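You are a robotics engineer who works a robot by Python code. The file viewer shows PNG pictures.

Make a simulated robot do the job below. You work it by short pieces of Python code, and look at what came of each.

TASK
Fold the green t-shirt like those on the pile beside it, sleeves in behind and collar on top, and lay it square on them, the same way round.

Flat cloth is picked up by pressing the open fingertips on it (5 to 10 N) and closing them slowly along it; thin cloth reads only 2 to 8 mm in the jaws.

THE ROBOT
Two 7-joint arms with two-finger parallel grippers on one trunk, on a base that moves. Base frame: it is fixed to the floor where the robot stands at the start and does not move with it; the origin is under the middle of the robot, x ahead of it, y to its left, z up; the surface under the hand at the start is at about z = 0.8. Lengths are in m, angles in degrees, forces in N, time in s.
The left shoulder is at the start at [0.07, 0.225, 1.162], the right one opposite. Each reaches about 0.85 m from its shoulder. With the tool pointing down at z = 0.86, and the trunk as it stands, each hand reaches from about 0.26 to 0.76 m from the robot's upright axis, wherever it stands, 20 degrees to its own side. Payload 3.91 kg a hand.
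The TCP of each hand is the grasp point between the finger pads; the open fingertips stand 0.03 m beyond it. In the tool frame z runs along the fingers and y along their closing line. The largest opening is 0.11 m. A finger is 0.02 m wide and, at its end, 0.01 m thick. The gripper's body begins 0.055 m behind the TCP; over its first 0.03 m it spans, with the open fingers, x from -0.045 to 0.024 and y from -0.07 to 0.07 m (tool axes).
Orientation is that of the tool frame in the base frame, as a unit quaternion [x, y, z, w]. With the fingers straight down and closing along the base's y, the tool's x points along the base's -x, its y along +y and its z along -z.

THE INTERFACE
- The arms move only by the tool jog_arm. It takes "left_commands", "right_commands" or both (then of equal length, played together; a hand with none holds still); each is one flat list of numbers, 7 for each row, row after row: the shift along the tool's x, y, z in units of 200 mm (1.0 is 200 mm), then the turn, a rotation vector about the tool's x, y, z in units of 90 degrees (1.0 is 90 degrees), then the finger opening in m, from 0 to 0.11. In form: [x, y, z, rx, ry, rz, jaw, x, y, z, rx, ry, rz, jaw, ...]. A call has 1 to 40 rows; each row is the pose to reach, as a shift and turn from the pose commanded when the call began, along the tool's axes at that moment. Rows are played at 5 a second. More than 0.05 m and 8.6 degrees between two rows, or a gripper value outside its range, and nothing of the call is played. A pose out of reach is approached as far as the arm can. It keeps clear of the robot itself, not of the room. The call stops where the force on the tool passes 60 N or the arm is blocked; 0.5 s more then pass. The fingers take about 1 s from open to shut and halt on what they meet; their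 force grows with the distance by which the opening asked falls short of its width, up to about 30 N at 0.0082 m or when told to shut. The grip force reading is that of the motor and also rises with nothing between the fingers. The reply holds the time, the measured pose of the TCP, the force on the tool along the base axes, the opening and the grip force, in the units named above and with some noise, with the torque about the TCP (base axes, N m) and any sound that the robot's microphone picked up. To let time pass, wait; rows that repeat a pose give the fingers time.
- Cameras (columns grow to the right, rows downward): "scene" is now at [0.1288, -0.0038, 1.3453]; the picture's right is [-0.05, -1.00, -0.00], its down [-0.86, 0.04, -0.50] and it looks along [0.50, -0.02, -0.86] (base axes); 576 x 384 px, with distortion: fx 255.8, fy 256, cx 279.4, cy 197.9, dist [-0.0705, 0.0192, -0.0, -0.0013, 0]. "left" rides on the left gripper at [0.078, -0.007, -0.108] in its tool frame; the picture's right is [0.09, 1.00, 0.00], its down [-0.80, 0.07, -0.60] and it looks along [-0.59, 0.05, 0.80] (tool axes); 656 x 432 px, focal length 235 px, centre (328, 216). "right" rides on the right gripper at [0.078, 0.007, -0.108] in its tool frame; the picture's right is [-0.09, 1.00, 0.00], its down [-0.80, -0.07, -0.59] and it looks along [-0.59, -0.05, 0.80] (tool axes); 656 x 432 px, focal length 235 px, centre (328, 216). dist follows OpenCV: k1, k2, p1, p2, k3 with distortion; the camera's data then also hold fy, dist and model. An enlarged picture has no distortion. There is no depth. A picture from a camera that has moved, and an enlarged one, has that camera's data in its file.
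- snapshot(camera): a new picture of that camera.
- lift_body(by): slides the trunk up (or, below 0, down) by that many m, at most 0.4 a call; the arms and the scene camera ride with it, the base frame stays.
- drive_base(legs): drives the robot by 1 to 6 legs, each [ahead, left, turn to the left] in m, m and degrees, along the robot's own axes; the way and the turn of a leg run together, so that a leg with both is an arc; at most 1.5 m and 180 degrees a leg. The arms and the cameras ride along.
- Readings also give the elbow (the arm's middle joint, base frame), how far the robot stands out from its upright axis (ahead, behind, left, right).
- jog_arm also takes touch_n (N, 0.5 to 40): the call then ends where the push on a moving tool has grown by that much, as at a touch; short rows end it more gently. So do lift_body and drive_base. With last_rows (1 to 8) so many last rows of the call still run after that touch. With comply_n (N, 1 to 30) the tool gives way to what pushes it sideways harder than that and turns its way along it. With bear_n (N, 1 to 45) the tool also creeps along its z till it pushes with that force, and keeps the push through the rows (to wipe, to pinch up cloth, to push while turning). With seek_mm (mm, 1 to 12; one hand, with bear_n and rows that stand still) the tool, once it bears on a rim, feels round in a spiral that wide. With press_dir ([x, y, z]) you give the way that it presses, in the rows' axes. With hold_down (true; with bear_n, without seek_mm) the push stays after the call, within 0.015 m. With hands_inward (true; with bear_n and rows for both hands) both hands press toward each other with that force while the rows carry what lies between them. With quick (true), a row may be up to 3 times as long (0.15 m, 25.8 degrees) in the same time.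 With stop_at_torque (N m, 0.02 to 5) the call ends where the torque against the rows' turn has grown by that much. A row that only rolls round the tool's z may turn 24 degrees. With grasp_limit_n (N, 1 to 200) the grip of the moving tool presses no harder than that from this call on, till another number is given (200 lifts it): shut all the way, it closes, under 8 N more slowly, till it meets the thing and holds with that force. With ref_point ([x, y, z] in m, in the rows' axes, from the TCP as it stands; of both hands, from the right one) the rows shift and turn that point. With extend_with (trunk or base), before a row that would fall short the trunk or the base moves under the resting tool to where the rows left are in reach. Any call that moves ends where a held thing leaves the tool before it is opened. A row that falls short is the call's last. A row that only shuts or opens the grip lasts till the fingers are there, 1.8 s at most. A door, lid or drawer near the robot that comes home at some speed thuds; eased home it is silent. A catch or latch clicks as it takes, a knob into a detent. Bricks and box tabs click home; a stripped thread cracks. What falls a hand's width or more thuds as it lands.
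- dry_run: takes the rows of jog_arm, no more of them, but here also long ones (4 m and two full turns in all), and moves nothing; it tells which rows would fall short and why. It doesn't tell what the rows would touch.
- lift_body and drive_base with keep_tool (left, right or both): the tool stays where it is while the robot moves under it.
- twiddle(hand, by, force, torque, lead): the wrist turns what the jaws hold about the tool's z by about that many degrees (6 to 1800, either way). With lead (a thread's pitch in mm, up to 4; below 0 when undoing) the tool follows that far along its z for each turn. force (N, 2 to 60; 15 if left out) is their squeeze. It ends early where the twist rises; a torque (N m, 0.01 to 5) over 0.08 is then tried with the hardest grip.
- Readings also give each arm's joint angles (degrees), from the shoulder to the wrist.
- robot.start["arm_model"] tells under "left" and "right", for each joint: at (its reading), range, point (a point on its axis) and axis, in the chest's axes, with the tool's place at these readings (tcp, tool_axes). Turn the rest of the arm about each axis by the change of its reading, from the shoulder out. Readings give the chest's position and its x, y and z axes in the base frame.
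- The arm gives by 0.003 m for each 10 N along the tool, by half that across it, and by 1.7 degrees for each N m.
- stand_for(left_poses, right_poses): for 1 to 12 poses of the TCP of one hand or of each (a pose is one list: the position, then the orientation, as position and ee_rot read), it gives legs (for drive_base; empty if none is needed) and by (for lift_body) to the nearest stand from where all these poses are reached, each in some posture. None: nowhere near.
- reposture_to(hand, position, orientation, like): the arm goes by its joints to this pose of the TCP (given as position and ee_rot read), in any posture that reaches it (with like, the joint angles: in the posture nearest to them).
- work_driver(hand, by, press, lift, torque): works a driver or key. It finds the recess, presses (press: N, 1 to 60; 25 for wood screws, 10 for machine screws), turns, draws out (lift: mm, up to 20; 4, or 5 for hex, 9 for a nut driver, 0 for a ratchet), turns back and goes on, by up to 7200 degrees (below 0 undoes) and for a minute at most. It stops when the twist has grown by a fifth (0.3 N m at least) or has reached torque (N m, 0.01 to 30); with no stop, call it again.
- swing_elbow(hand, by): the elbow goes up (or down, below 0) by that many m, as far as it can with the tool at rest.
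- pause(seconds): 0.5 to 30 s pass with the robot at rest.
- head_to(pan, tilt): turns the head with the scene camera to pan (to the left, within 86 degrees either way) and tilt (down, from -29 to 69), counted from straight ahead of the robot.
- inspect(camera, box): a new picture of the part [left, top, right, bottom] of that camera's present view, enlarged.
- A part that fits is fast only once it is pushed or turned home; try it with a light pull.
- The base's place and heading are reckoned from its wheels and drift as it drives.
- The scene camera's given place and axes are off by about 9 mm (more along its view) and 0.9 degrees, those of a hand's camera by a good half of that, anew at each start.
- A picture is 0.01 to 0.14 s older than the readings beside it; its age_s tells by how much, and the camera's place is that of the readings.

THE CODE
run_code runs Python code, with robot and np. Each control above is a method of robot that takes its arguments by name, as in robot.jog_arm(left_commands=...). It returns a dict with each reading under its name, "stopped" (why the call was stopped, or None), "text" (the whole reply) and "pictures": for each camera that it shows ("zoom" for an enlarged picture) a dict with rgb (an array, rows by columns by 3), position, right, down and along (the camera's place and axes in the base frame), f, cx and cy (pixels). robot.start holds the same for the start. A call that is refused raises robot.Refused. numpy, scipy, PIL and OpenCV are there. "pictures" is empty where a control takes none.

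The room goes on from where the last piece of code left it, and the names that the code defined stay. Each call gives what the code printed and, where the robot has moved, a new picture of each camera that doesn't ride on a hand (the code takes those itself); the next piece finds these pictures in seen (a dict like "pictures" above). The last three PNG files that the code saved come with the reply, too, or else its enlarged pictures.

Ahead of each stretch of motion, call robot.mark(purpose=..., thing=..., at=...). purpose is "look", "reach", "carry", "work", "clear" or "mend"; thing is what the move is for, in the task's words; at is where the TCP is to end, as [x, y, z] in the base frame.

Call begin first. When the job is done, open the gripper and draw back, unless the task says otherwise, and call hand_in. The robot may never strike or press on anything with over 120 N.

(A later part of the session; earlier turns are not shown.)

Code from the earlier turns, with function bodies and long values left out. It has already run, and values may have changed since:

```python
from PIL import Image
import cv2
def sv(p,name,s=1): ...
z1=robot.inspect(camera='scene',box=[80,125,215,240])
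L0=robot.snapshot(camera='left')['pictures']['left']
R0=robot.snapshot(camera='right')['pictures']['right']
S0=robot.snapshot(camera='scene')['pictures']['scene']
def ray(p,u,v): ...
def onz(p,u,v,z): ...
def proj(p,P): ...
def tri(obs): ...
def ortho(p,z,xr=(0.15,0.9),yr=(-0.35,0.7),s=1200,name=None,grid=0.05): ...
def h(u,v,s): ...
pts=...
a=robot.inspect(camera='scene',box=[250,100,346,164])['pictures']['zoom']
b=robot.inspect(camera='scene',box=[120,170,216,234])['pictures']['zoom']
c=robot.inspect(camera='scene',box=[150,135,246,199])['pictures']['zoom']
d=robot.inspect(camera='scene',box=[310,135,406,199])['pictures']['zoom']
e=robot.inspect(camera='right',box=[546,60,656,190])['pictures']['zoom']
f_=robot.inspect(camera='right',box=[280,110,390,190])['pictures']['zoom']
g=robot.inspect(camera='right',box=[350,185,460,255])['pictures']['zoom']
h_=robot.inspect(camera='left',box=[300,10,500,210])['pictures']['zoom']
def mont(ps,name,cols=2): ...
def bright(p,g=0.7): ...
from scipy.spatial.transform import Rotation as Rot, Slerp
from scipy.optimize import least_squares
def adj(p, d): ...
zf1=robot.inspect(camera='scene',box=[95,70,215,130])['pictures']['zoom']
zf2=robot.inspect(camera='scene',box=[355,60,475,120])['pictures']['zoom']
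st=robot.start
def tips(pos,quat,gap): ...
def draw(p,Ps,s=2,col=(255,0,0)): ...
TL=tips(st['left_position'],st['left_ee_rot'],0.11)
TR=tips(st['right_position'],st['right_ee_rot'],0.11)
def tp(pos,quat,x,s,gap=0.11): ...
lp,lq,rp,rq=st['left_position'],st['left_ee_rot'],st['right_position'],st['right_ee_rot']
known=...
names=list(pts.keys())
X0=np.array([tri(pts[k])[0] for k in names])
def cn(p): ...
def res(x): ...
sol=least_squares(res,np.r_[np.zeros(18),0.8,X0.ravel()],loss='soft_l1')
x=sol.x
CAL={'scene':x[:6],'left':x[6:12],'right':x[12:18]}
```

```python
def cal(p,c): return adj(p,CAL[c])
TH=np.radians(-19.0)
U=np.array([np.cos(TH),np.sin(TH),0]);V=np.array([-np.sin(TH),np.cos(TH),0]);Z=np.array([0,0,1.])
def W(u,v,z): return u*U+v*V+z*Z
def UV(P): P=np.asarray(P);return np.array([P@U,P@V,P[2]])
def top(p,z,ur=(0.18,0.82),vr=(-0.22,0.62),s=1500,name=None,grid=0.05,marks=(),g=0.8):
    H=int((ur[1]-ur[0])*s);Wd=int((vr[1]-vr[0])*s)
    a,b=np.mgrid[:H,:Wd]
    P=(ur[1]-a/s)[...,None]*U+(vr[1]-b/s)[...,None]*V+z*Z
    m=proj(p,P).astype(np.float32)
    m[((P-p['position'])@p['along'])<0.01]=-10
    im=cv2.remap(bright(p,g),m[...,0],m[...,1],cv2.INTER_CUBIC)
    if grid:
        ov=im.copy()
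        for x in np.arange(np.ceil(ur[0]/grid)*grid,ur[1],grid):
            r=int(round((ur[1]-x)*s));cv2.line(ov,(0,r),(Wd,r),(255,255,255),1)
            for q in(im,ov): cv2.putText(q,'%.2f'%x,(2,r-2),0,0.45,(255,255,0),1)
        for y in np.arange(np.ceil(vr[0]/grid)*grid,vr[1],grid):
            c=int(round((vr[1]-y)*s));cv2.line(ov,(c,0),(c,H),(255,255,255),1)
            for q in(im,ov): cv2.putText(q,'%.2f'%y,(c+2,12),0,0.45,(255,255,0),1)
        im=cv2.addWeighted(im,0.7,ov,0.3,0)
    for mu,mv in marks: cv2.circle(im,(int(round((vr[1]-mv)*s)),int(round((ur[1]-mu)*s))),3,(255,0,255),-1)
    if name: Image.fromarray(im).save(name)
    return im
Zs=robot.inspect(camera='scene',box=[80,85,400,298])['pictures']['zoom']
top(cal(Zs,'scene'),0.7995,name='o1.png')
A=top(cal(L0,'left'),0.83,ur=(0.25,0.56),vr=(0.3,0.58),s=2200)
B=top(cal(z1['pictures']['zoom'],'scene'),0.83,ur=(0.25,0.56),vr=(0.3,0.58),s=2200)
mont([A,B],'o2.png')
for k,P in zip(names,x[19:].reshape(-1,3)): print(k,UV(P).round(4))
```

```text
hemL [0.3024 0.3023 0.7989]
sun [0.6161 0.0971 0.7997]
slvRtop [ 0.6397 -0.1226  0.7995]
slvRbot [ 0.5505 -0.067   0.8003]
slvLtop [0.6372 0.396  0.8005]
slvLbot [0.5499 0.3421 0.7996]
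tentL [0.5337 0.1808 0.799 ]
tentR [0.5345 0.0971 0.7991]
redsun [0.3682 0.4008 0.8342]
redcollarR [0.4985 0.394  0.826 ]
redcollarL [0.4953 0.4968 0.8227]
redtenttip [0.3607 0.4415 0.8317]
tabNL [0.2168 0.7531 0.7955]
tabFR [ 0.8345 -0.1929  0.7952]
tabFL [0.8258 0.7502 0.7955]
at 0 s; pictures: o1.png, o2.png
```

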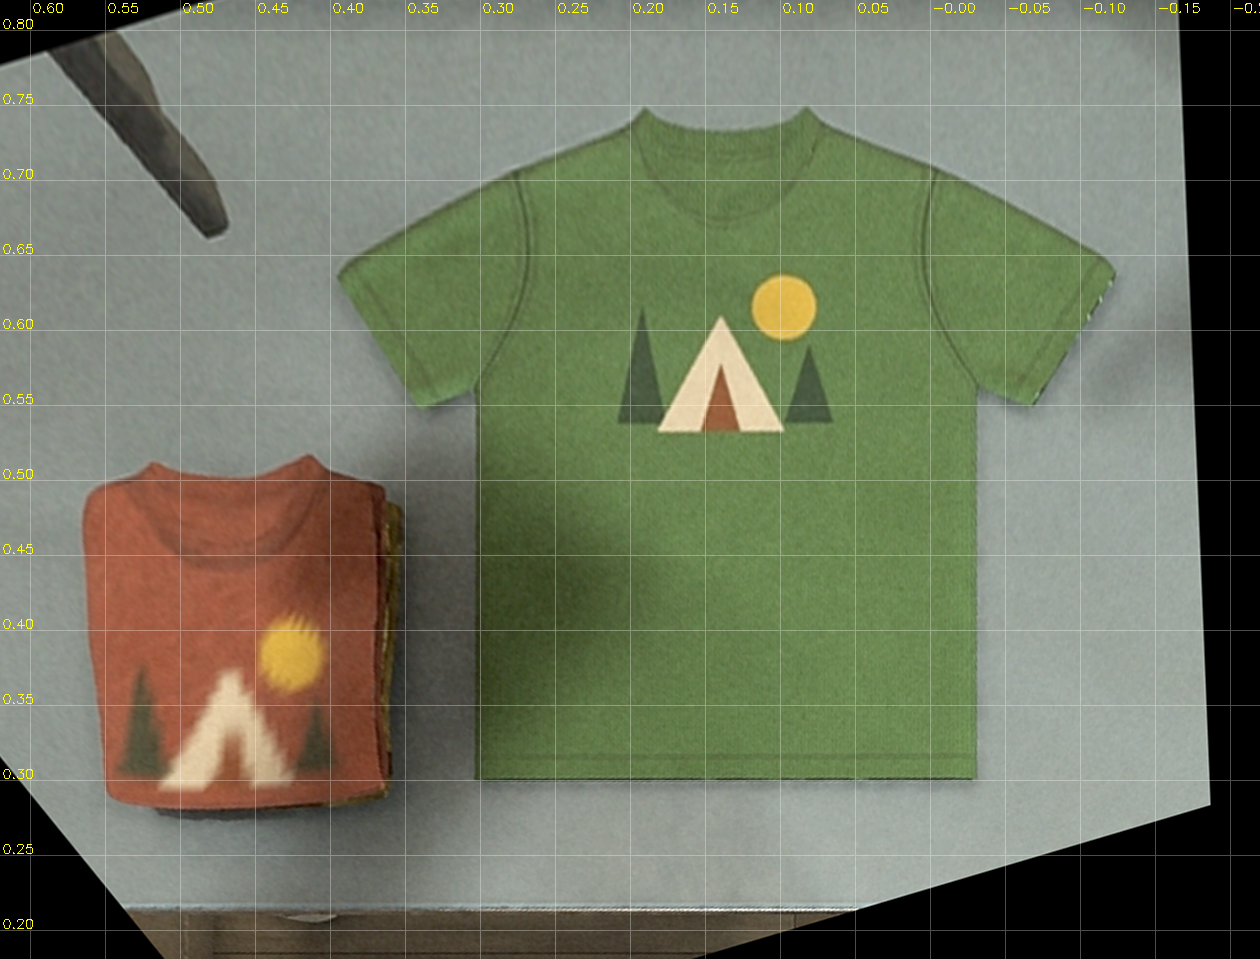

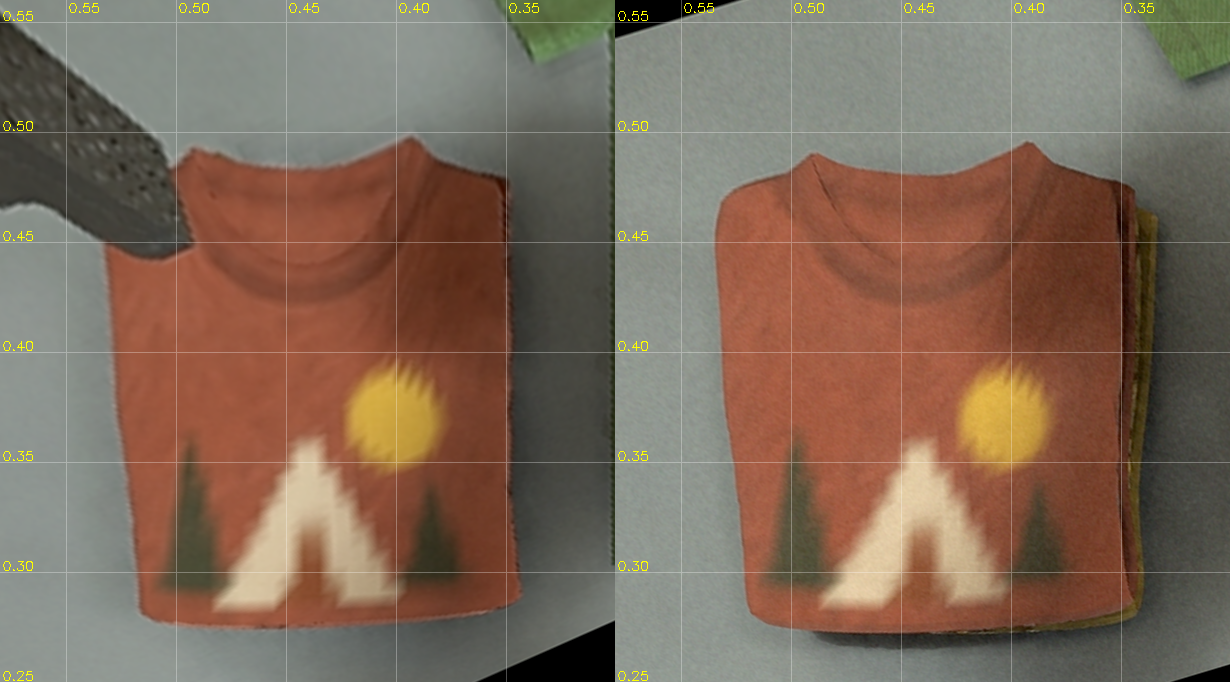

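```python
AM=robot.start['arm_model']
def fk(side,q,full=False):
    m=AM[side];Rm=np.eye(3);t=np.zeros(3);ps=[];ax=[]
    for i in range(7):
        a=np.array(m['axis'][i]);a=a/np.linalg.norm(a);p=np.array(m['point'][i])
        ps.append(Rm@p+t);ax.append(Rm@a)
        Ri=Rot.from_rotvec(a*np.radians(q[i]-m['at'][i])).as_matrix()
        t=Rm@(p-Ri@p)+t;Rm=Rm@Ri
    P=Rm@np.array(m['tcp'])+t;Rt=Rm@np.array(m['tool_axes']).T
    return (P,Rt,np.array(ps),np.array(ax)) if full else (P,Rt)
def chest(r): return np.array(r['chest position']),np.array(r['chest axes']).T
cp,cR=chest(st)
for s in('left','right'):
    P,Rt=fk(s,AM[s]['at']);print(cp+cR@P,(cR@Rt).round(3))
def ik(side,P,Rt,q0,cp,cR,it=60):
    Pc=cR.T@(P-cp);Rc=cR.T@Rt;lo,hi=np.array(AM[side]['range']).T;q=np.array(q0,float);mid=(lo+hi)/2
    for k in range(it):
        p,r,ps,ax=fk(side,q,True)
        e=np.r_[Pc-p,0.3*Rot.from_matrix(Rc@r.T).as_rotvec()]
        J=np.vstack([np.cross(ax,p-ps).T,0.3*ax.T])
        Ji=J.T@np.linalg.inv(J@J.T+1e-4*np.eye(6))
        n=-0.05*((q-mid)/((hi-lo)/2))**5*(k<it-15)
        dq=Ji@e+(np.eye(7)-Ji@J)@n
        dq*=min(1,0.2/np.abs(dq).max()) if np.abs(dq).max()>0 else 1
        q=np.clip(q+np.degrees(dq),lo+1,hi-1)
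    p,r=fk(side,q)
    return q,np.linalg.norm(Pc-p),np.degrees(Rot.from_matrix(Rc@r.T).magnitude())
RD=np.diag([-1.,1,-1])
def ori(yaw=0,lean_v=0,lean_u=0):
    # yaw from the table's axes; lean_v: top of the hand leans toward +v ; lean_u: toward +u
    R_=Rot.from_rotvec(Z*(TH+np.radians(yaw))).as_matrix()@RD
    return (Rot.from_rotvec(-U*np.radians(lean_v))*Rot.from_rotvec(V*np.radians(lean_u))).as_matrix()@R_
def tcp_of(tip,Rt): return tip-0.03*Rt[:,2]
ZT=0.796
def test(path,side,head=0,dz=0,dxy=(0,0),q=None):
    c=np.array([dxy[0],dxy[1],1.1618+dz]);cRr=Rot.from_euler('z',head,degrees=True).as_matrix()
    q=AM[side]['at'] if q is None else q;out=[]
    for tip,Rt in path:
        q,e,a=ik(side,tcp_of(tip,Rt),Rt,q,c,cRr);out.append((q.round(0),round(e*1000),round(a,1)))
    return out
def zpath(u,lu=0): return [(W(u,0.225,ZT+0.1),ori(0,0,lu)),(W(u,0.225,ZT),ori(0,0,lu)),(W(u,0.225,ZT+0.2),ori(0,0,lu)),(W(u,0.225,ZT+0.37),ori(0,0,lu)),(W(u,0.03,ZT+0.18),ori(0,0,lu)),(W(u,0.2,ZT+0.01),ori(0,30,lu))]
for head,dz in((0,0),(0,-0.1),(0,0.1),(15,0)):
    print('head',head,'dz',dz)
    for side,u in(('left',0.318),('right',0.708)):
        for o in test(zpath(u),side,head,dz): print('  ',side,o)
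```

```text
[0.476927   0.174921   1.09000903] [[-1.    -0.001  0.003]
 [-0.001  1.     0.   ]
 [-0.003  0.001 -1.   ]]
[ 0.45642879 -0.24278683  1.11606406] [[-1.    -0.001  0.003]
 [-0.     1.     0.   ]
 [-0.003  0.    -1.   ]]
head 0 dz 0
   left (array([ 117.,   33., -114.,  123.,  -71.,   14.,  158.]), 0, np.float64(0.0))
   left (array([  97.,   33., -113.,  117.,  -70.,   -3.,  153.]), 0, np.float64(0.0))
   left (array([ 131.,   34., -110.,  122.,  -76.,   31.,  157.]), 0, np.float64(0.0))
   left (array([ 160.,   24., -119.,  106.,  -82.,   61.,  140.]), 0, np.float64(0.0))
   left (array([113.,   1., -88., 108., -83.,  23., 171.]), 8, np.float64(8.5))
   left (array([ 80.,  54., -97., 115., -59.,  11., 131.]), 0, np.float64(0.0))
   right (array([-65., 146.,  44.,  49., -56.,  43., 171.]), 366, np.float64(41.7))
   right (array([-65., 146.,  45.,  51., -50.,  35., 171.]), 395, np.float64(41.1))
   right (array([-65., 146.,  42.,  48., -63.,  52., 170.]), 369, np.float64(45.1))
   right (array([-51., 146.,  29.,  47., -54.,  72., 171.]), 389, np.float64(45.9))
   right (array([-65., 146.,  43.,  48., -74.,  46., 145.]), 200, np.float64(25.7))
   right (array([-65., 146.,  37.,  46., -71.,  41., 171.]), 464, np.float64(60.3))
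head 0 dz -0.1
   left (array([ 133.,   34., -112.,  123.,  -74.,   32.,  158.]), 0, np.float64(0.0))
   left (array([ 116.,   34., -113.,  123.,  -72.,   14.,  158.]), 0, np.float64(0.0))
   left (array([ 148.,   31., -113.,  115.,  -79.,   49.,  150.]), 0, np.float64(0.0))
   left (array([ 169.,   -1., -146.,   89.,  -83.,   91.,  110.]), 61, np.float64(10.9))
   left (array([131.,   3., -88., 102., -83.,  41., 171.]), 3, np.float64(3.3))
   left (array([ 97.,  56., -97., 121., -64.,  23., 141.]), 0, np.float64(0.0))
   right (array([-65., 146.,  43.,  47., -63.,  52., 170.]), 369, np.float64(45.0))
   right (array([-65., 146.,  44.,  49., -56.,  43., 171.]), 366, np.float64(41.7))
   right (array([-57., 146.,  34.,  48., -58.,  64., 171.]), 377, np.float64(45.7))
   right (array([-45., 146.,  23.,  44., -48.,  83., 171.]), 419, np.float64(46.7))
   right (array([-53., 146.,  26.,  53., -62.,  65., 155.]), 220, np.float64(31.9))
   right (array([-65., 146.,  31.,  47., -74.,  53., 171.]), 447, np.float64(63.9))
head 0 dz 0.1
   left (array([ 100.,   32., -116.,  117.,  -68.,   -2.,  154.]), 0, np.float64(0.0))
   left (array([  77.,   32., -109.,  105.,  -68.,  -17.,  142.]), 0, np.float64(0.0))
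   left (array([ 113.,   35., -109.,  123.,  -75.,   13.,  157.]), 0, np.float64(0.0))
   left (array([ 143.,   32., -111.,  118.,  -78.,   44.,  153.]), 0, np.float64(0.0))
   left (array([ 96.,  -0., -94., 107., -83.,   5., 171.]), 8, np.float64(7.1))
   left (array([ 66.,  49., -98., 103., -52.,   5., 120.]), 0, np.float64(0.0))
   right (array([-65., 146.,  45.,  51., -50.,  35., 171.]), 395, np.float64(41.1))
   right (array([-65., 146.,  45.,  53., -44.,  27., 171.]), 451, np.float64(42.7))
   right (array([-65., 146.,  44.,  49., -56.,  43., 171.]), 366, np.float64(41.7))
   right (array([-60., 146.,  37.,  48., -60.,  61., 171.]), 374, np.float64(45.7))
   right (array([-65., 146.,  39.,  53., -57.,  42., 156.]), 193, np.float64(25.0))
   right (array([-65., 146.,  41.,  47., -67.,  31., 171.]), 506, np.float64(58.8))
head 15 dz 0
   left (array([ 115.,   14., -111.,  110.,  -68.,   18.,  151.]), 0, np.float64(0.0))
   left (array([  97.,   13., -112.,  104.,  -69.,    2.,  146.]), 0, np.float64(0.0))
   left (array([ 128.,   15., -106.,  109.,  -73.,   33.,  149.]), 0, np.float64(0.0))
   left (array([ 155.,    8., -115.,   93.,  -77.,   64.,  134.]), 0, np.float64(0.0))
   left (array([124., -13., -94.,  98., -73.,  31., 171.]), 0, np.float64(0.0))
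   left (array([  87.,   30., -105.,  102.,  -56.,   18.,  129.]), 0, np.float64(0.0))
   right (array([-65., 146.,  33.,  47., -53.,  50., 171.]), 232, np.float64(27.8))
   right (array([-65., 146.,  35.,  47., -47.,  41., 171.]), 267, np.float64(28.1))
   right (array([-64., 146.,  30.,  46., -63.,  58., 167.]), 250, np.float64(31.3))
   right (array([-49., 146.,  14.,  46., -51.,  80., 171.]), 287, np.float64(35.3))
   right (array([-61., 146.,  42.,  53., -80.,  39., 141.]), 34, np.float64(4.6))
   right (array([-65., 146.,  19.,  44., -60.,  54., 171.]), 347, np.float64(46.5))
at 0 s; pictures: none, as the robot has not moved
```

```python
def state():
    return robot.snapshot(camera='scene')
r=state();print(r['text'][:300]);print(r.keys())
CMD={s:(np.array(st[s+'_position']),Rot.from_quat(st[s+'_ee_rot']).as_matrix()) for s in('left','right')}
def rel(base,P,Rt,jaw):
    P0,R0_=base
    return list(R0_.T@(P-P0)/0.2)+list(np.degrees(Rot.from_matrix(R0_.T@Rt).as_rotvec())/90)+[jaw]
def rows_of(side,path,jaw=0.05):
    return [float(a) for tip,Rt in path for a in rel(CMD[side],tcp_of(tip,Rt),Rt,jaw)]
print(robot.dry_run(right_commands=rows_of('right',zpath(0.708)[:2]))['text'])
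print(robot.dry_run(left_commands=rows_of('left',zpath(0.318)))['text'])
rng=np.random.default_rng(0)
def multi(side,tip,Rt,head=0,dz=0,dxy=(0,0),n=40):
    c=np.array([dxy[0],dxy[1],1.1618+dz]);cRr=Rot.from_euler('z',head,degrees=True).as_matrix()
    lo,hi=np.array(AM[side]['range']).T;out=[]
    for i in range(n):
        q,e,a=ik(side,tcp_of(tip,Rt),Rt,lo+(hi-lo)*rng.uniform(.1,.9,7),c,cRr,it=100)
        out.append((round(e*1000+a*5,1),q.round(0)))
    out.sort(key=lambda t:t[0]);return out
for o in multi('right',W(0.708,0.225,ZT),ori())[:14]: print(o)
```

```text
taken
dict_keys(['stopped', 'text', 'taken', 'pictures'])
right hand would fall short: row 1, 2 (row 1: joint 2, 5 at its end (1 is at the shoulder); short by 0.35 m and 17.0 degrees; no clear posture reaches the last pose from here; it does with the base 0.1 m ahead and 0.0 to the left and the trunk moved by -0.15; with extend_with the robot looks for a place from which the rows are in reach)
left hand would fall short: row 5, 6 (row 5: joint 5, 7 at its end (1 is at the shoulder); short by 0.087 m and 0.0 degrees; another posture of the arm reaches the last pose; with extend_with the robot looks for a place from which the rows are in reach)
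(np.float64(69.1), array([ 76., -18.,  -4.,   3.,   0., -77.,  36.]))
(np.float64(69.1), array([ 76., -18.,  -4.,   3.,   0., -77.,  36.]))
(np.float64(69.1), array([ 76., -18.,  -4.,   3.,   0., -77.,  36.]))
(np.float64(69.1), array([ 76., -18.,  -4.,   3.,   0., -77.,  36.]))
(np.float64(69.1), array([ 76., -18.,  -4.,   3.,   0., -77.,  36.]))
(np.float64(69.1), array([ 76., -18.,  -4.,   3.,   0., -77.,  36.]))
(np.float64(70.1), array([ 69., -17.,  -6.,  14.,   0., -82.,  36.]))
(np.float64(70.2), array([ 69., -17.,  -6.,  14.,   0., -82.,  36.]))
(np.float64(70.2), array([ 69., -17.,  -6.,  14.,   0., -82.,  36.]))
(np.float64(70.3), array([ 69., -17.,  -6.,  15.,   0., -82.,  36.]))
(np.float64(307.1), array([  83.,  -17.,  146.,    4.,    1.,   77., -143.]))
(np.float64(314.5), array([  88.,  -20.,  146.,   14.,    0.,   72., -143.]))
(np.float64(314.5), array([  88.,  -20.,  146.,   14.,    0.,   72., -143.]))
(np.float64(318.2), array([  88.,  -20.,  146.,   15.,    0.,   72., -143.]))
at 0 s; pictures: scene
```

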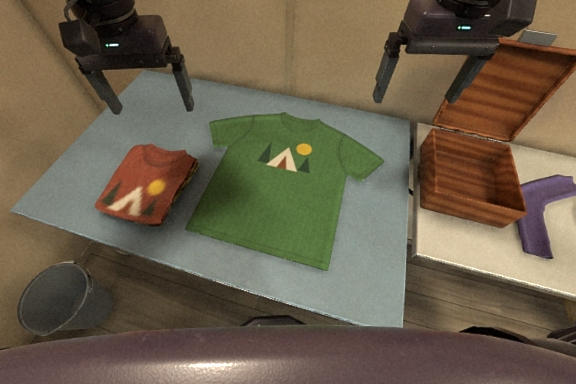

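```python
import itertools,time
def margin(side,q):
    lo,hi=np.array(AM[side]['range']).T;return np.minimum(q-lo,hi-q)
def run_path(side,path,phi,vb,dz,q0,ub=0):
    c=W(ub,vb,1.1618+dz);cRr=Rot.from_rotvec(Z*(TH+np.radians(phi))).as_matrix();q=q0;E=0;M=999;qs=[]
    for k,(tip,Rt) in enumerate(path):
        q,e,a=ik(side,tcp_of(tip,Rt),Rt,q,c,cRr,it=70 if k==0 else 35);E=max(E,e*1000+a*5);M=min(M,margin(side,q).min());qs.append(q)
    return E,M,np.array(qs)
def zp(u,line,yaw=0,du=0):
    if line=='R': return [(W(u,0.049,ZT),ori(yaw)),(W(u+du,0.06,ZT+0.37),ori(yaw)),(W(u+du,0.24,ZT+0.18),ori(yaw)),(W(u+du,0.07,ZT+0.01),ori(yaw,-30))]
    return [(W(u,0.225,ZT),ori(yaw)),(W(u+du,0.26,ZT+0.37),ori(yaw)),(W(u+du,0.08,ZT+0.18),ori(yaw)),(W(u+du,0.25,ZT+0.01),ori(yaw,30))]
QL=np.array(AM['left']['at']);QR=np.array(AM['right']['at']);QR2=np.array([140,30,-130,100,-78,44,140.])
print(fk('right',[152.5,36.6,-135.4,102.3,-80.9,44.7,139.4]))
t0=time.time();out=[]
for line in 'RL':
  for far in('right','left'):
    for phi in ((0,10,19,30) if far=='right' else (-30,-19,-10,0)):
      for vb in (0,0.08,0.16,0.24,0.32):
        near='left' if far=='right' else 'right'
        q={'left':QL,'right':QR2}
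        Ef,Mf,_=run_path(far,zp(0.708,line),phi,vb,0.03,q[far])
        if Ef>25: continue
        En,Mn,_=run_path(near,zp(0.318,line),phi,vb,0.03,q[near])
        print(line,far,phi,vb,'far',round(Ef),round(Mf),'near',round(En),round(Mn))
print(time.time()-t0)
zz=robot.inspect(camera='scene',box=[0,200,220,347])['pictures']['zoom'];zz2=robot.inspect(camera='scene',box=[200,230,420,377])['pictures']['zoom']
mont([bright(zz,0.55),bright(zz2,0.55)],'m1.png')
for z in(0.25,0.3): print('bucket',UV(onz(cal(S0,'scene'),55,298,z)))
print('bucket foot',UV(onz(cal(S0,'scene'),112,305,0)))
```

```text
(array([ 0.45214483, -0.24270918, -0.04410215]), array([[-1.00000398e+00, -5.20909249e-04,  6.62208419e-03],
       [-5.18736787e-04,  1.00000003e+00,  2.04207173e-06],
       [-6.62223488e-03,  2.19255805e-06, -1.00000404e+00]]))
3.741004228591919
bucket [0.0284044  0.95812118 0.25      ]
bucket [0.03320032 0.91555062 0.3       ]
bucket foot [0.06745334 0.8673064  0.        ]
at 0 s; pictures: m1.png
```

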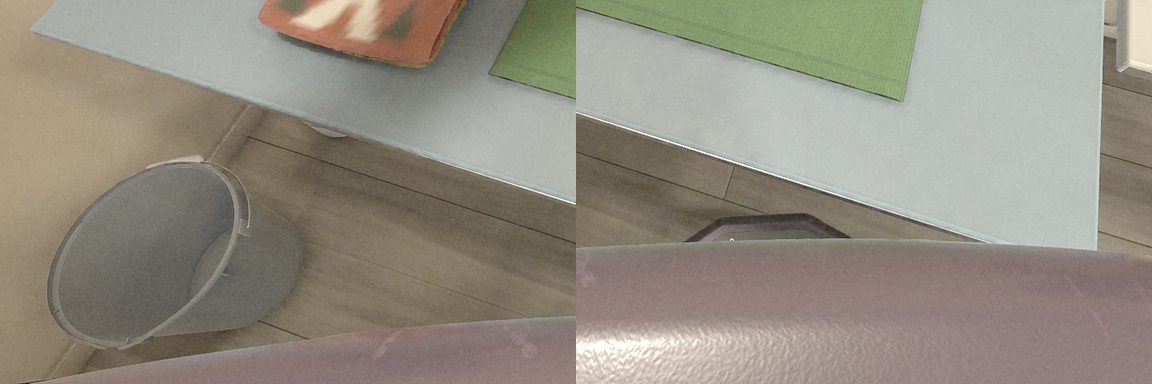

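```python
QR2=np.array([100,15,-100,60,-70,0,120.])
for line,vv in(('R',0.049),('L',0.225)):
  for phi in(19,27,35):
    for vb in(0,0.06,0.12,0.18,0.24,0.30):
      s=''
      for dz in(0,-0.08):
        Ef,Mf,qf=run_path('right',[(W(0.706,vv,ZT),ori())],phi,vb,dz,QR2)
        En,Mn,qn=run_path('left',[(W(0.318,vv,ZT),ori())],phi,vb,dz,QL)
        s+=' | dz %.2f far e%3d m%3d el%3d near e%3d m%3d'%(dz,Ef,Mf,qf[0,3],En,Mn)
      print(line,phi,vb,s)
print(robot.stand_for(left_poses=[list(W(0.318,0.225,ZT+.03))+list(Rot.from_matrix(ori()).as_quat())],right_poses=[list(W(0.706,0.225,ZT+.03))+list(Rot.from_matrix(ori()).as_quat())]))
print(robot.stand_for(left_poses=[list(W(0.318,0.049,ZT+.03))+list(Rot.from_matrix(ori()).as_quat())],right_poses=[list(W(0.706,0.049,ZT+.03))+list(Rot.from_matrix(ori()).as_quat())]))
```

```text
R 19 0  | dz 0.00 far e124 m  1 el 19 near e  6 m  1 | dz -0.08 far e101 m  1 el 24 near e 35 m  1
R 19 0.06  | dz 0.00 far e  0 m  8 el 21 near e 22 m  1 | dz -0.08 far e  0 m  9 el 26 near e 55 m  1
R 19 0.12  | dz 0.00 far e  0 m  6 el 23 near e 27 m  1 | dz -0.08 far e  0 m  1 el 32 near e 61 m  1
R 19 0.18  | dz 0.00 far e  0 m  6 el 33 near e101 m  1 | dz -0.08 far e  0 m  2 el 40 near e 82 m  1
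R 19 0.24  | dz 0.00 far e  0 m  7 el 36 near e246 m  1 | dz -0.08 far e  0 m  2 el 42 near e210 m  1
R 19 0.3  | dz 0.00 far e  0 m  7 el 33 near e380 m  1 | dz -0.08 far e  0 m  1 el 39 near e335 m  1
R 27 0  | dz 0.00 far e  0 m  9 el 21 near e  0 m  3 | dz -0.08 far e  0 m  1 el 28 near e  4 m  1
R 27 0.06  | dz 0.00 far e  0 m  5 el 36 near e  0 m  1 | dz -0.08 far e  0 m  1 el 43 near e 15 m  1
R 27 0.12  | dz 0.00 far e  0 m  6 el 46 near e 72 m  1 | dz -0.08 far e  0 m  2 el 51 near e 51 m  1
R 27 0.18  | dz 0.00 far e  0 m  7 el 50 near e207 m  1 | dz -0.08 far e  0 m  2 el 55 near e178 m  1
R 27 0.24  | dz 0.00 far e  0 m  7 el 51 near e336 m  1 | dz -0.08 far e  0 m  1 el 55 near e296 m  1
R 27 0.3  | dz 0.00 far e  0 m  7 el 48 near e454 m  1 | dz -0.08 far e  0 m  1 el 52 near e405 m  1
R 35 0  | dz 0.00 far e  0 m  5 el 43 near e  0 m  7 | dz -0.08 far e  0 m  1 el 49 near e  0 m  4
R 35 0.06  | dz 0.00 far e  0 m  6 el 53 near e 37 m  1 | dz -0.08 far e  0 m  1 el 58 near e 30 m  1
R 35 0.12  | dz 0.00 far e  0 m  6 el 58 near e163 m  1 | dz -0.08 far e  0 m  1 el 63 near e156 m  1
R 35 0.18  | dz 0.00 far e  0 m  7 el 61 near e287 m  1 | dz -0.08 far e  0 m  1 el 64 near e269 m  1
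R 35 0.24  | dz 0.00 far e  0 m  7 el 60 near e407 m  1 | dz -0.08 far e  4 m  1 el 64 near e369 m  1
R 35 0.3  | dz 0.00 far e  0 m  7 el 56 near e517 m  1 | dz -0.08 far e 11 m  1 el 60 near e462 m  1
L 19 0  | dz 0.00 far e364 m  1 el 13 near e  0 m 14 | dz -0.08 far e353 m  1 el 11 near e  0 m 12
L 19 0.06  | dz 0.00 far e309 m  1 el  8 near e  0 m  9 | dz -0.08 far e294 m  1 el 10 near e  0 m  4
L 19 0.12  | dz 0.00 far e234 m  1 el 13 near e  0 m  2 | dz -0.08 far e226 m  1 el 21 near e  9 m  1
L 19 0.18  | dz 0.00 far e113 m  1 el 19 near e  6 m  1 | dz -0.08 far e 90 m  1 el 24 near e 37 m  1
L 19 0.24  | dz 0.00 far e  0 m  9 el 21 near e 22 m  1 | dz -0.08 far e  0 m  8 el 26 near e 56 m  1
L 19 0.3  | dz 0.00 far e  0 m  6 el 24 near e 26 m  1 | dz -0.08 far e  0 m  1 el 33 near e 61 m  1
L 27 0  | dz 0.00 far e310 m  1 el  8 near e  0 m 15 | dz -0.08 far e297 m  1 el 10 near e  0 m 14
L 27 0.06  | dz 0.00 far e217 m  1 el 12 near e  0 m 13 | dz -0.08 far e217 m  1 el 21 near e  0 m  9
L 27 0.12  | dz 0.00 far e 58 m  1 el 19 near e  0 m  7 | dz -0.08 far e 39 m  1 el 23 near e  0 m  2
L 27 0.18  | dz 0.00 far e  0 m  8 el 21 near e  0 m  3 | dz -0.08 far e  0 m  1 el 29 near e  4 m  1
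L 27 0.24  | dz 0.00 far e  0 m  5 el 37 near e  0 m  1 | dz -0.08 far e  0 m  2 el 44 near e 16 m  1
L 27 0.3  | dz 0.00 far e  0 m  6 el 46 near e 81 m  1 | dz -0.08 far e  0 m  2 el 52 near e 59 m  1
L 35 0  | dz 0.00 far e214 m  1 el 11 near e  0 m 16 | dz -0.08 far e221 m  1 el 19 near e  0 m 15
L 35 0.06  | dz 0.00 far e 38 m  1 el 18 near e  0 m 14 | dz -0.08 far e 23 m  1 el 22 near e  0 m 14
L 35 0.12  | dz 0.00 far e  0 m  4 el 24 near e  0 m 12 | dz -0.08 far e  0 m  1 el 34 near e  0 m  8
L 35 0.18  | dz 0.00 far e  0 m  5 el 43 near e  0 m  6 | dz -0.08 far e  0 m  1 el 49 near e  0 m  3
L 35 0.24  | dz 0.00 far e  0 m  6 el 53 near e 45 m  1 | dz -0.08 far e  0 m  1 el 58 near e 39 m  1
L 35 0.3  | dz 0.00 far e  0 m  6 el 59 near e172 m  1 | dz -0.08 far e  0 m  1 el 63 near e164 m  1
{'stopped': None, 'text': 'legs: [[0.15, 0.0, 0.0], [0.0, 0.0, 15.0]]\nby: 0.0', 'legs': [[0.15, 0.0, 0.0], [0.0, 0.0, 15.0]], 'by': 0.0, 'pictures': {}}
{'stopped': None, 'text': 'legs: [[0.15, 0.0, 0.0]]\nby: 0.1', 'legs': [[0.15, 0.0, 0.0]], 'by': 0.1, 'pictures': {}}
at 0 s; pictures: scene
```

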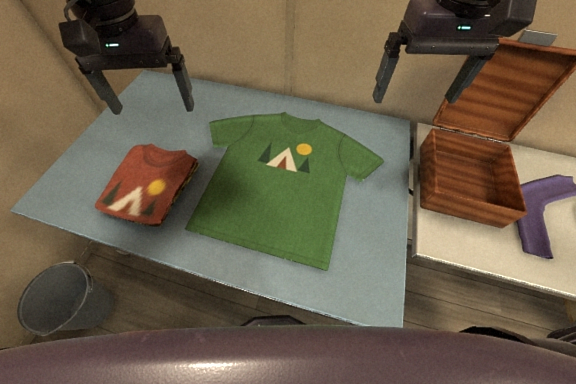

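```python
def frame(psi):
    c,s=np.cos(np.radians(psi)),np.sin(np.radians(psi));return c*U+s*V,-s*U+c*V
def oriF(psi,lean_d=0,lean_a=0,yaw=0):
    a,d=frame(psi)
    return (Rot.from_rotvec(-a*np.radians(lean_d))*Rot.from_rotvec(d*np.radians(lean_a))).as_matrix()@ori(psi+yaw)
SPAN=0.386
def plan(N2,psi,lean):
    a,d=frame(psi);N=W(N2[0],N2[1],ZT)
    near=[(N-0.02*d+0.35*Z,oriF(psi)),(N+0.08*d+0.25*Z,oriF(psi)),(N+0.165*d+0.165*Z,oriF(psi)),(N+0.09*d+0.09*Z,oriF(psi,-lean/2)),(N+0.012*d+0.012*Z,oriF(psi,-lean))]
    return near,[(p+SPAN*a,R_) for p,R_ in near]
np.set_printoptions(suppress=True,linewidth=160)
for phi,vb in((36,0.0),(36,0.02)):
  _,_,qn=run_path('left',[(W(0.318,0.049,ZT),ori())],phi,vb,0,QL);_,_,qf=run_path('right',[(W(0.704,0.049,ZT),ori())],phi,vb,0,QR2)
  print(phi,vb,qn.round(0),qf.round(0))
  for N2,psi in(((0.30,0.11),-20),((0.30,0.11),-28),((0.31,0.09),-15),((0.33,0.11),-28)):
    n,f=plan(N2,psi,20)
    for dz in(0.1,):
        En,Mn,a_=run_path('left',n,phi,vb,dz,qn[0]);Ef,Mf,b_=run_path('right',f,phi,vb,dz,qf[0])
        print(N2,psi,dz,'near',round(En),round(Mn),'far',round(Ef),round(Mf))
        if vb==0: print(np.hstack([a_,b_]).round(0))
Sc=cal(S0,'scene');Rc=cal(R0,'right')
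print('lid corner',UV(tri([(Sc,*h(1250,97,2.5)),(Rc,*h(240,690,2))])[0]))
print('box corner',UV(tri([(Sc,*h(1085,483,2.5)),(Rc,*h(452,172,2))])[0]))
```

```text
36 0.0 [[  92.  -17. -105.   92.  -74.    2.  162.]] [[  87.   37. -102.   46.  -78.    8.  137.]]
(0.3, 0.11) -20 0.1 near 0 1 far 34 1
[[ 136.   -1.  -94.  105.  -70.   43.  147.  143.   44. -146.   77.  -83.   38.  162.]
 [ 124.    5. -109.  106.  -65.   29.  136.  115.   36. -128.   60.  -81.   29.  166.]
 [ 112.    9. -118.   97.  -63.   19.  121.   94.   10. -139.   21.  -75.   46.  161.]
 [ 101.   -4. -117.   99.  -68.   -0.  136.   84.   48.  -98.   63.  -68.    5.  163.]
 [  81.  -22. -119.   87.  -81.  -18.  147.   65.   66.  -89.   78.  -48.    3.  156.]]
(0.3, 0.11) -28 0.1 near 0 2 far 107 1
[[ 137.   -1.  -94.  106.  -69.   43.  140.  153.   53. -146.   87.  -83.   33.  169.]
 [ 125.    3. -110.  104.  -64.   30.  127.  119.   47. -126.   70.  -83.   23.  171.]
 [ 112.    5. -119.   92.  -63.   21.  113.   97.   28. -117.   39.  -80.   22.  165.]
 [ 101.   -5. -117.   98.  -67.   -0.  128.   84.   58.  -98.   74.  -67.    2.  170.]
 [  82.  -21. -119.   90.  -79.  -20.  140.   64.   76.  -92.   88.  -43.    0.  164.]]
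(0.31, 0.09) -15 0.1 near 35 1 far 72 1
[[ 136.   -6.  -93.  101.  -71.   43.  152.  138.   39. -146.   69.  -83.   40.  154.]
 [ 123.    3. -107.  105.  -66.   29.  142.  113.   30. -130.   52.  -81.   33.  158.]
 [ 112.    8. -117.   98.  -64.   18.  128.   95.    7. -146.   22.  -63.   58.  168.]
 [ 100.   -8. -116.   97.  -70.    1.  142.   87.   43. -105.   56.  -66.   11.  157.]
 [  77.  -22. -116.   80.  -83.  -18.  148.   69.   61.  -93.   70.  -49.    8.  150.]]
(0.33, 0.11) -28 0.1 near 0 2 far 91 1
[[ 137.   -4.  -97.   99.  -69.   44.  135.  147.   49. -146.   77.  -83.   35.  164.]
 [ 124.   -1. -111.   96.  -64.   32.  124.  116.   41. -129.   59.  -82.   28.  167.]
 [ 111.   -0. -120.   83.  -63.   24.  109.   94.   16. -143.   20.  -73.   49.  164.]
 [ 100.   -8. -117.   90.  -67.    2.  124.   84.   54.  -98.   64.  -67.    5.  165.]
 [  81.  -21. -118.   83.  -78.  -20.  134.   63.   72.  -90.   80.  -45.    3.  161.]]
36 0.02 [[  91.  -20. -104.   89.  -75.    2.  163.]] [[  87.   41. -102.   50.  -78.    7.  136.]]
(0.3, 0.11) -20 0.1 near 21 1 far 57 1
(0.3, 0.11) -28 0.1 near 4 1 far 143 1
(0.31, 0.09) -15 0.1 near 71 1 far 45 1
(0.33, 0.11) -28 0.1 near 9 1 far 118 1
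lid corner [ 0.49793609 -0.13121076  1.19755265]
box corner [ 0.51530747 -0.22170215  0.86892298]
at 0 s; pictures: none, as the robot has not moved
```

```python
def fam(side,path,phi,vb,dzs,n=40,ub=0):
    lo,hi=np.array(AM[side]['range']).T;out=[]
    cRr=Rot.from_rotvec(Z*(TH+np.radians(phi))).as_matrix()
    for i in range(n):
        q=lo+(hi-lo)*rng.uniform(.1,.9,7)
        q,e,a=ik(side,tcp_of(*path[0]),path[0][1],q,W(ub,vb,1.1618+dzs[0]),cRr,it=120)
        if e>0.002 or a>0.5: continue
        if any(np.abs(q-o[2][0]).max()<12 for o in out): continue
        qs=[q];E=0
        for k in range(1,len(path)):
            for t in(0.34,0.67,1):
                tip=path[k-1][0]*(1-t)+path[k][0]*t;Rt=Slerp([0,1],Rot.from_matrix([path[k-1][1],path[k][1]]))(t).as_matrix()
                q,e,a=ik(side,tcp_of(tip,Rt),Rt,q,W(ub,vb,1.1618+dzs[k-1]*(1-t)+dzs[k]*t),cRr,it=30);E=max(E,e*1000+5*a)
            qs.append(q)
        out.append((round(E),round(min(margin(side,q).min() for q in qs)),np.array(qs).round(0)))
    out.sort(key=lambda o:(o[0],-o[1]));return out
n,f=plan((0.30,0.11),-20,20)
for yaw in(0,180):
    Y=Rot.from_euler('z',yaw,degrees=True).as_matrix()
    path=[(W(0.704,0.049,ZT),ori()@Y)]+[(p,R_@Y) for p,R_ in f]
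    print('far yaw',yaw)
    for o in fam('right',path,36,0,[0]+[0.12]*5)[:4]: print(o[0],o[1]);print(o[2])
path=[(W(0.318,0.049,ZT),ori())]+n
print('near')
for o in fam('left',path,36,0,[0]+[0.12]*5)[:4]: print(o[0],o[1]);print(o[2])
```

```text
far yaw 0
0 7
[[  91.   -5.  112.   49.   74.   15. -100.]
 [ 128.   -8.  116.   81.   77.   40. -102.]
 [ 115.   -6.  128.   65.   68.   37.  -92.]
 [  96.    4.  140.   28.   67.   46.  -74.]
 [  91.   -8.  117.   61.   67.    3.  -89.]
 [  80.   -4.  116.   70.   66.  -20. -103.]]
6 1
[[  85.   37.  -97.   45.  -80.    4.  135.]
 [ 142.   46. -146.   79.  -83.   35.  164.]
 [ 111.   37. -123.   59.  -82.   24.  165.]
 [  92.   10. -138.   19.  -73.   46.  161.]
 [  77.   47.  -89.   60.  -69.    1.  159.]
 [  52.   64.  -74.   74.  -50.   -1.  150.]]
252 1
[[  37.   10.    9.   67.   10. -106.   13.]
 [  48.   20.   14.   93.    3. -114.   31.]
 [  45.   11.   10.   77.    2. -114.   40.]
 [  51.    7.    4.   53.    3. -104.   45.]
 [  31.    3.   21.   74.    2.  -98.   34.]
 [  22.   -5.   44.   80.   -6.  -88.   20.]]
252 1
[[  39.    8.   21.   65.  -29. -106.   42.]
 [  49.   17.   17.   93.   -3. -114.   34.]
 [  45.   11.   10.   77.    1. -114.   41.]
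 [  51.    7.    5.   53.    3. -104.   45.]
 [  31.    3.   21.   74.    1.  -98.   35.]
 [  22.   -5.   44.   80.   -6.  -88.   20.]]
far yaw 180
0 6
[[ 93.  -4. 116.  51.  71.  18.  77.]
 [129.  -8. 118.  81.  75.  41.  77.]
 [116.  -6. 130.  66.  66.  38.  87.]
 [ 96.   4. 141.  30.  65.  47. 104.]
 [ 92.  -8. 119.  62.  65.   5.  89.]
 [ 82.  -3. 118.  70.  65. -18.  76.]]
6 1
[[  86.   37.  -99.   45.  -79.    6.  -44.]
 [ 142.   46. -146.   79.  -83.   35.  -16.]
 [ 114.   36. -130.   61.  -78.   29.  -12.]
 [  94.   12. -140.   24.  -70.   45.  -15.]
 [  87.   46. -108.   63.  -61.   10.  -14.]
 [  68.   64.  -98.   76.  -42.    5.  -22.]]
6 1
[[  91.   36. -113.   49.  -74.   15.  -39.]
 [ 142.   46. -146.   79.  -83.   35.  -16.]
 [ 114.   36. -130.   61.  -78.   29.  -12.]
 [  94.   12. -140.   24.  -70.   45.  -15.]
 [  87.   46. -108.   63.  -61.   10.  -14.]
 [  68.   64.  -98.   76.  -42.    5.  -22.]]
254 1
[[  42.    7.   26.   61.  -46. -107. -124.]
 [  50.   15.   20.   93.   -7. -114. -143.]
 [  45.    9.   13.   77.   -5. -114. -135.]
 [  52.    7.    9.   52.  -13. -104. -122.]
 [  33.    3.   28.   71.  -29.  -98. -122.]
 [  23.    1.   48.   74.  -49.  -86. -121.]]
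near
0 2
[[  90.  -16. -104.   91.  -76.    0.  161.]
 [ 130.   -2.  -92.  106.  -74.   38.  147.]
 [ 121.    5. -109.  106.  -66.   25.  135.]
 [ 108.    9. -117.   96.  -65.   15.  119.]
 [  95.   -3. -116.   97.  -71.   -5.  134.]
 [  76.  -21. -119.   83.  -81.  -22.  144.]]
at 0 s; pictures: none, as the robot has not moved
```

```python
QF=np.array([85,37,-97,45,-80,4,135.]);QN=np.array([90,-16,-104,91,-76,0,161.])
def ev(side,path,dzs,phi,vb,q,ub=0):
    cRr=Rot.from_rotvec(Z*(TH+np.radians(phi))).as_matrix();E=0;qs=[]
    for (tip,Rt),dz in zip(path,dzs):
        q,e,a=ik(side,tcp_of(tip,Rt),Rt,q,W(ub,vb,1.1618+dz),cRr,it=45);E=max(E,e*1000+5*a);qs.append(q)
    qs=np.array(qs);return E,min(margin(side,q).min() for q in qs),qs
out=[]
for phi,vb in((33,0),(36,-0.02),(36,0),(40,-0.03),(40,-0.01),(44,-0.04)):
  for N2 in((0.29,0.10),(0.29,0.13),(0.32,0.11)):
    for psi in(-15,-22,-30):
      for dz in(0.15,0.22):
        n,f=plan(N2,psi,15)
        En,Mn,a_=ev('left',[(W(0.318,0.049,ZT),ori())]+n,[0]+[dz]*5,phi,vb,QN)
        Ef,Mf,b_=ev('right',[(W(0.704,0.049,ZT),ori())]+f,[0]+[dz]*5,phi,vb,QF)
        out.append((round(En+Ef),-round(min(Mn,Mf),1),phi,vb,N2,psi,dz,round(Mn),round(Mf),a_,b_))
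out.sort(key=lambda o:o[:2])
for o in out[:14]: print(o[:9])
print(np.hstack(out[0][9:]).round(0))
```

```text
(1, np.float64(-1.0), 33, 0, (0.29, 0.1), -22, 0.15, 6, 1)
(1, np.float64(-1.0), 36, -0.02, (0.29, 0.1), -22, 0.15, 7, 1)
(1, np.float64(-1.0), 36, 0, (0.29, 0.1), -15, 0.15, 4, 1)
(1, np.float64(-1.0), 36, 0, (0.29, 0.13), -22, 0.15, 7, 1)
(1, np.float64(-1.0), 40, -0.03, (0.29, 0.1), -15, 0.15, 6, 1)
(1, np.float64(-1.0), 40, -0.01, (0.29, 0.1), -15, 0.15, 4, 1)
(2, np.float64(-1.0), 33, 0, (0.29, 0.1), -22, 0.22, 8, 1)
(2, np.float64(-1.0), 36, 0, (0.29, 0.1), -22, 0.15, 6, 1)
(2, np.float64(-1.0), 44, -0.04, (0.29, 0.1), -15, 0.15, 5, 1)
(3, np.float64(-1.0), 36, -0.02, (0.29, 0.1), -22, 0.22, 9, 1)
(3, np.float64(-1.0), 40, -0.01, (0.29, 0.1), -15, 0.22, 4, 1)
(4, np.float64(-1.0), 33, 0, (0.32, 0.11), -30, 0.15, 8, 1)
(5, np.float64(-1.0), 36, 0, (0.29, 0.1), -22, 0.22, 7, 1)
(5, np.float64(-1.0), 44, -0.04, (0.29, 0.1), -15, 0.22, 5, 1)
[[  91.  -13. -104.   94.  -76.   -0.  164.   85.   30. -100.   39.  -80.    7.  133.]
 [ 127.   -0.  -93.  111.  -72.   33.  151.  137.   50. -140.   84.  -83.   29.  168.]
 [ 116.    7. -109.  110.  -67.   19.  137.  107.   39. -118.   63.  -81.   19.  168.]
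 [ 103.   12. -116.   98.  -65.    9.  120.   88.   10. -126.   18.  -75.   34.  158.]
 [  90.    1. -116.   97.  -70.   -9.  131.   74.   43.  -89.   58.  -69.   -1.  159.]
 [  70.  -13. -117.   84.  -78.  -28.  138.   53.   58.  -77.   70.  -52.   -4.  151.]]
at 0 s; pictures: none, as the robot has not moved
```

```python
Y180=Rot.from_euler('z',180,degrees=True).as_matrix()
robot.mark(purpose='reach',thing='green t-shirt',at=[float(a) for a in W(0.318,0.049,ZT+0.03)])
r=robot.drive_base(legs=[[0,0,17]])
print(r['text'])
def pose(r,s): return np.array(r[s+'_position']),Rot.from_quat(r[s+'_ee_rot']).as_matrix()
cp,cR=chest(r)
Rf=ori()@Y180
q,e,a=ik('right',W(0.62,0.04,1.02),Rf,[100,37,-110,70,-80,10,-40],cp,cR,it=100);print(q.round(0),e,a)
qs=np.array(r['right_joint angles'])
for t in np.linspace(0,1,11):
    P,Rt,ps,_=fk('right',qs*(1-t)+q*t,True);print(UV(cp+cR@P).round(3),(cR@Rt)[:,2].round(2),UV(cp+cR@ps[3]).round(2))
```

```text
t: 1.5
left_position: [0.4091, 0.3065, 1.0883]
left_ee_rot: [-0.148, 0.989, 0.001, -0.001]
left_ft_force: [1.2, 2.0, -1.2]
left_ft_torque: [-0.38, 0.15, -0.08]
left_finger_gap: 0.1099
left_grasp_force: 0.1
left_joint angles: [144.1, 28.9, -128.9, 99.8, -75.3, 43.3, 150.2]
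left_elbow: [0.124, 0.411, 1.373]
right_position: [0.5123, -0.0991, 1.1142]
right_ee_rot: [-0.148, 0.989, 0.0, -0.001]
right_ft_force: [0.1, -0.5, 0.0]
right_ft_torque: [0.02, 0.15, 0.16]
right_finger_gap: 0.1099
right_grasp_force: 0.0
right_joint angles: [-27.5, 143.5, 44.6, 102.1, -81.0, 44.8, 139.3]
right_elbow: [0.304, -0.317, 1.377]
trunk travel left (down, up): [-0.657, 0.283]
robot x, y, heading: [0.0014, -0.0057, 16.7]
stands out: [0.53, 0.26, 0.43, 0.47]
chest position: [0.0047, 0.0001, 1.1618]
chest axes: [[0.9564, 0.292, -0.0039], [-0.292, 0.9564, 0.001], [0.004, 0.0002, 1.0]]
head pan, tilt: [-2.6, 59.5]
[ 130.   45. -130.   85.  -83.   28.  -21.] 1.3559325197274204e-06 0.0003204372527635645
[0.513 0.071 1.117] [ 0.  0. -1.] [ 0.39 -0.2   1.38]
[ 0.572 -0.023  1.144] [ 0.1   0.09 -0.99] [ 0.36 -0.28  1.37]
[ 0.598 -0.105  1.136] [ 0.15  0.21 -0.97] [ 0.34 -0.34  1.33]
[ 0.605 -0.151  1.096] [ 0.16  0.35 -0.92] [ 0.33 -0.38  1.28]
[ 0.604 -0.15   1.043] [ 0.13  0.49 -0.86] [ 0.34 -0.39  1.22]
[ 0.597 -0.109  0.997] [ 0.05  0.6  -0.8 ] [ 0.37 -0.38  1.18]
[ 0.586 -0.049  0.967] [-0.06  0.63 -0.77] [ 0.4  -0.35  1.15]
[0.573 0.009 0.956] [-0.15  0.58 -0.8 ] [ 0.44 -0.31  1.15]
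[0.568 0.048 0.958] [-0.19  0.45 -0.87] [ 0.46 -0.27  1.18]
[0.583 0.059 0.976] [-0.14  0.25 -0.96] [ 0.47 -0.23  1.23]
[0.62 0.04 1.02] [ 0. -0. -1.] [ 0.45 -0.2   1.3 ]
at 2 s; pictures: scene
```

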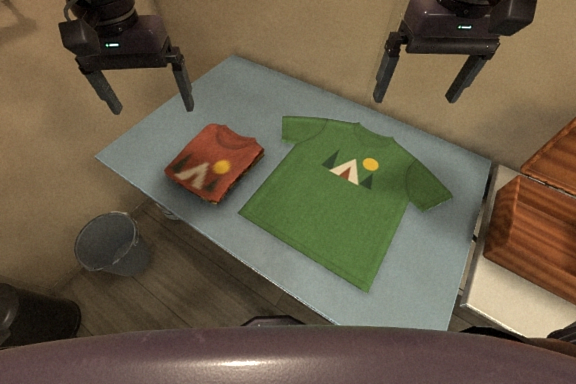

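```python
def shot(c): return cal(robot.snapshot(camera=c)['pictures'][c],c)
def zoom(c,box): return cal(robot.inspect(camera=c,box=box)['pictures']['zoom'],c)
S1=shot('scene');L1=shot('left');R1=shot('right');Zs1=zoom('scene',[155,95,470,305])
mk=[(0.3024,0.3023),(0.6161,0.0971),(0.6397,-0.1226),(0.5505,-0.067),(0.6372,0.396),(0.5499,0.3421),(0.5337,0.1808),(0.5345,0.0971),(0.301,-0.030)]
top(Zs1,0.7995,name='o1.png',marks=mk);top(R1,0.7995,name='o2.png',marks=mk);sv(R1,'r1.png',2)
```

```text
at 2 s; pictures: o1.png, o2.png, r1.png
```

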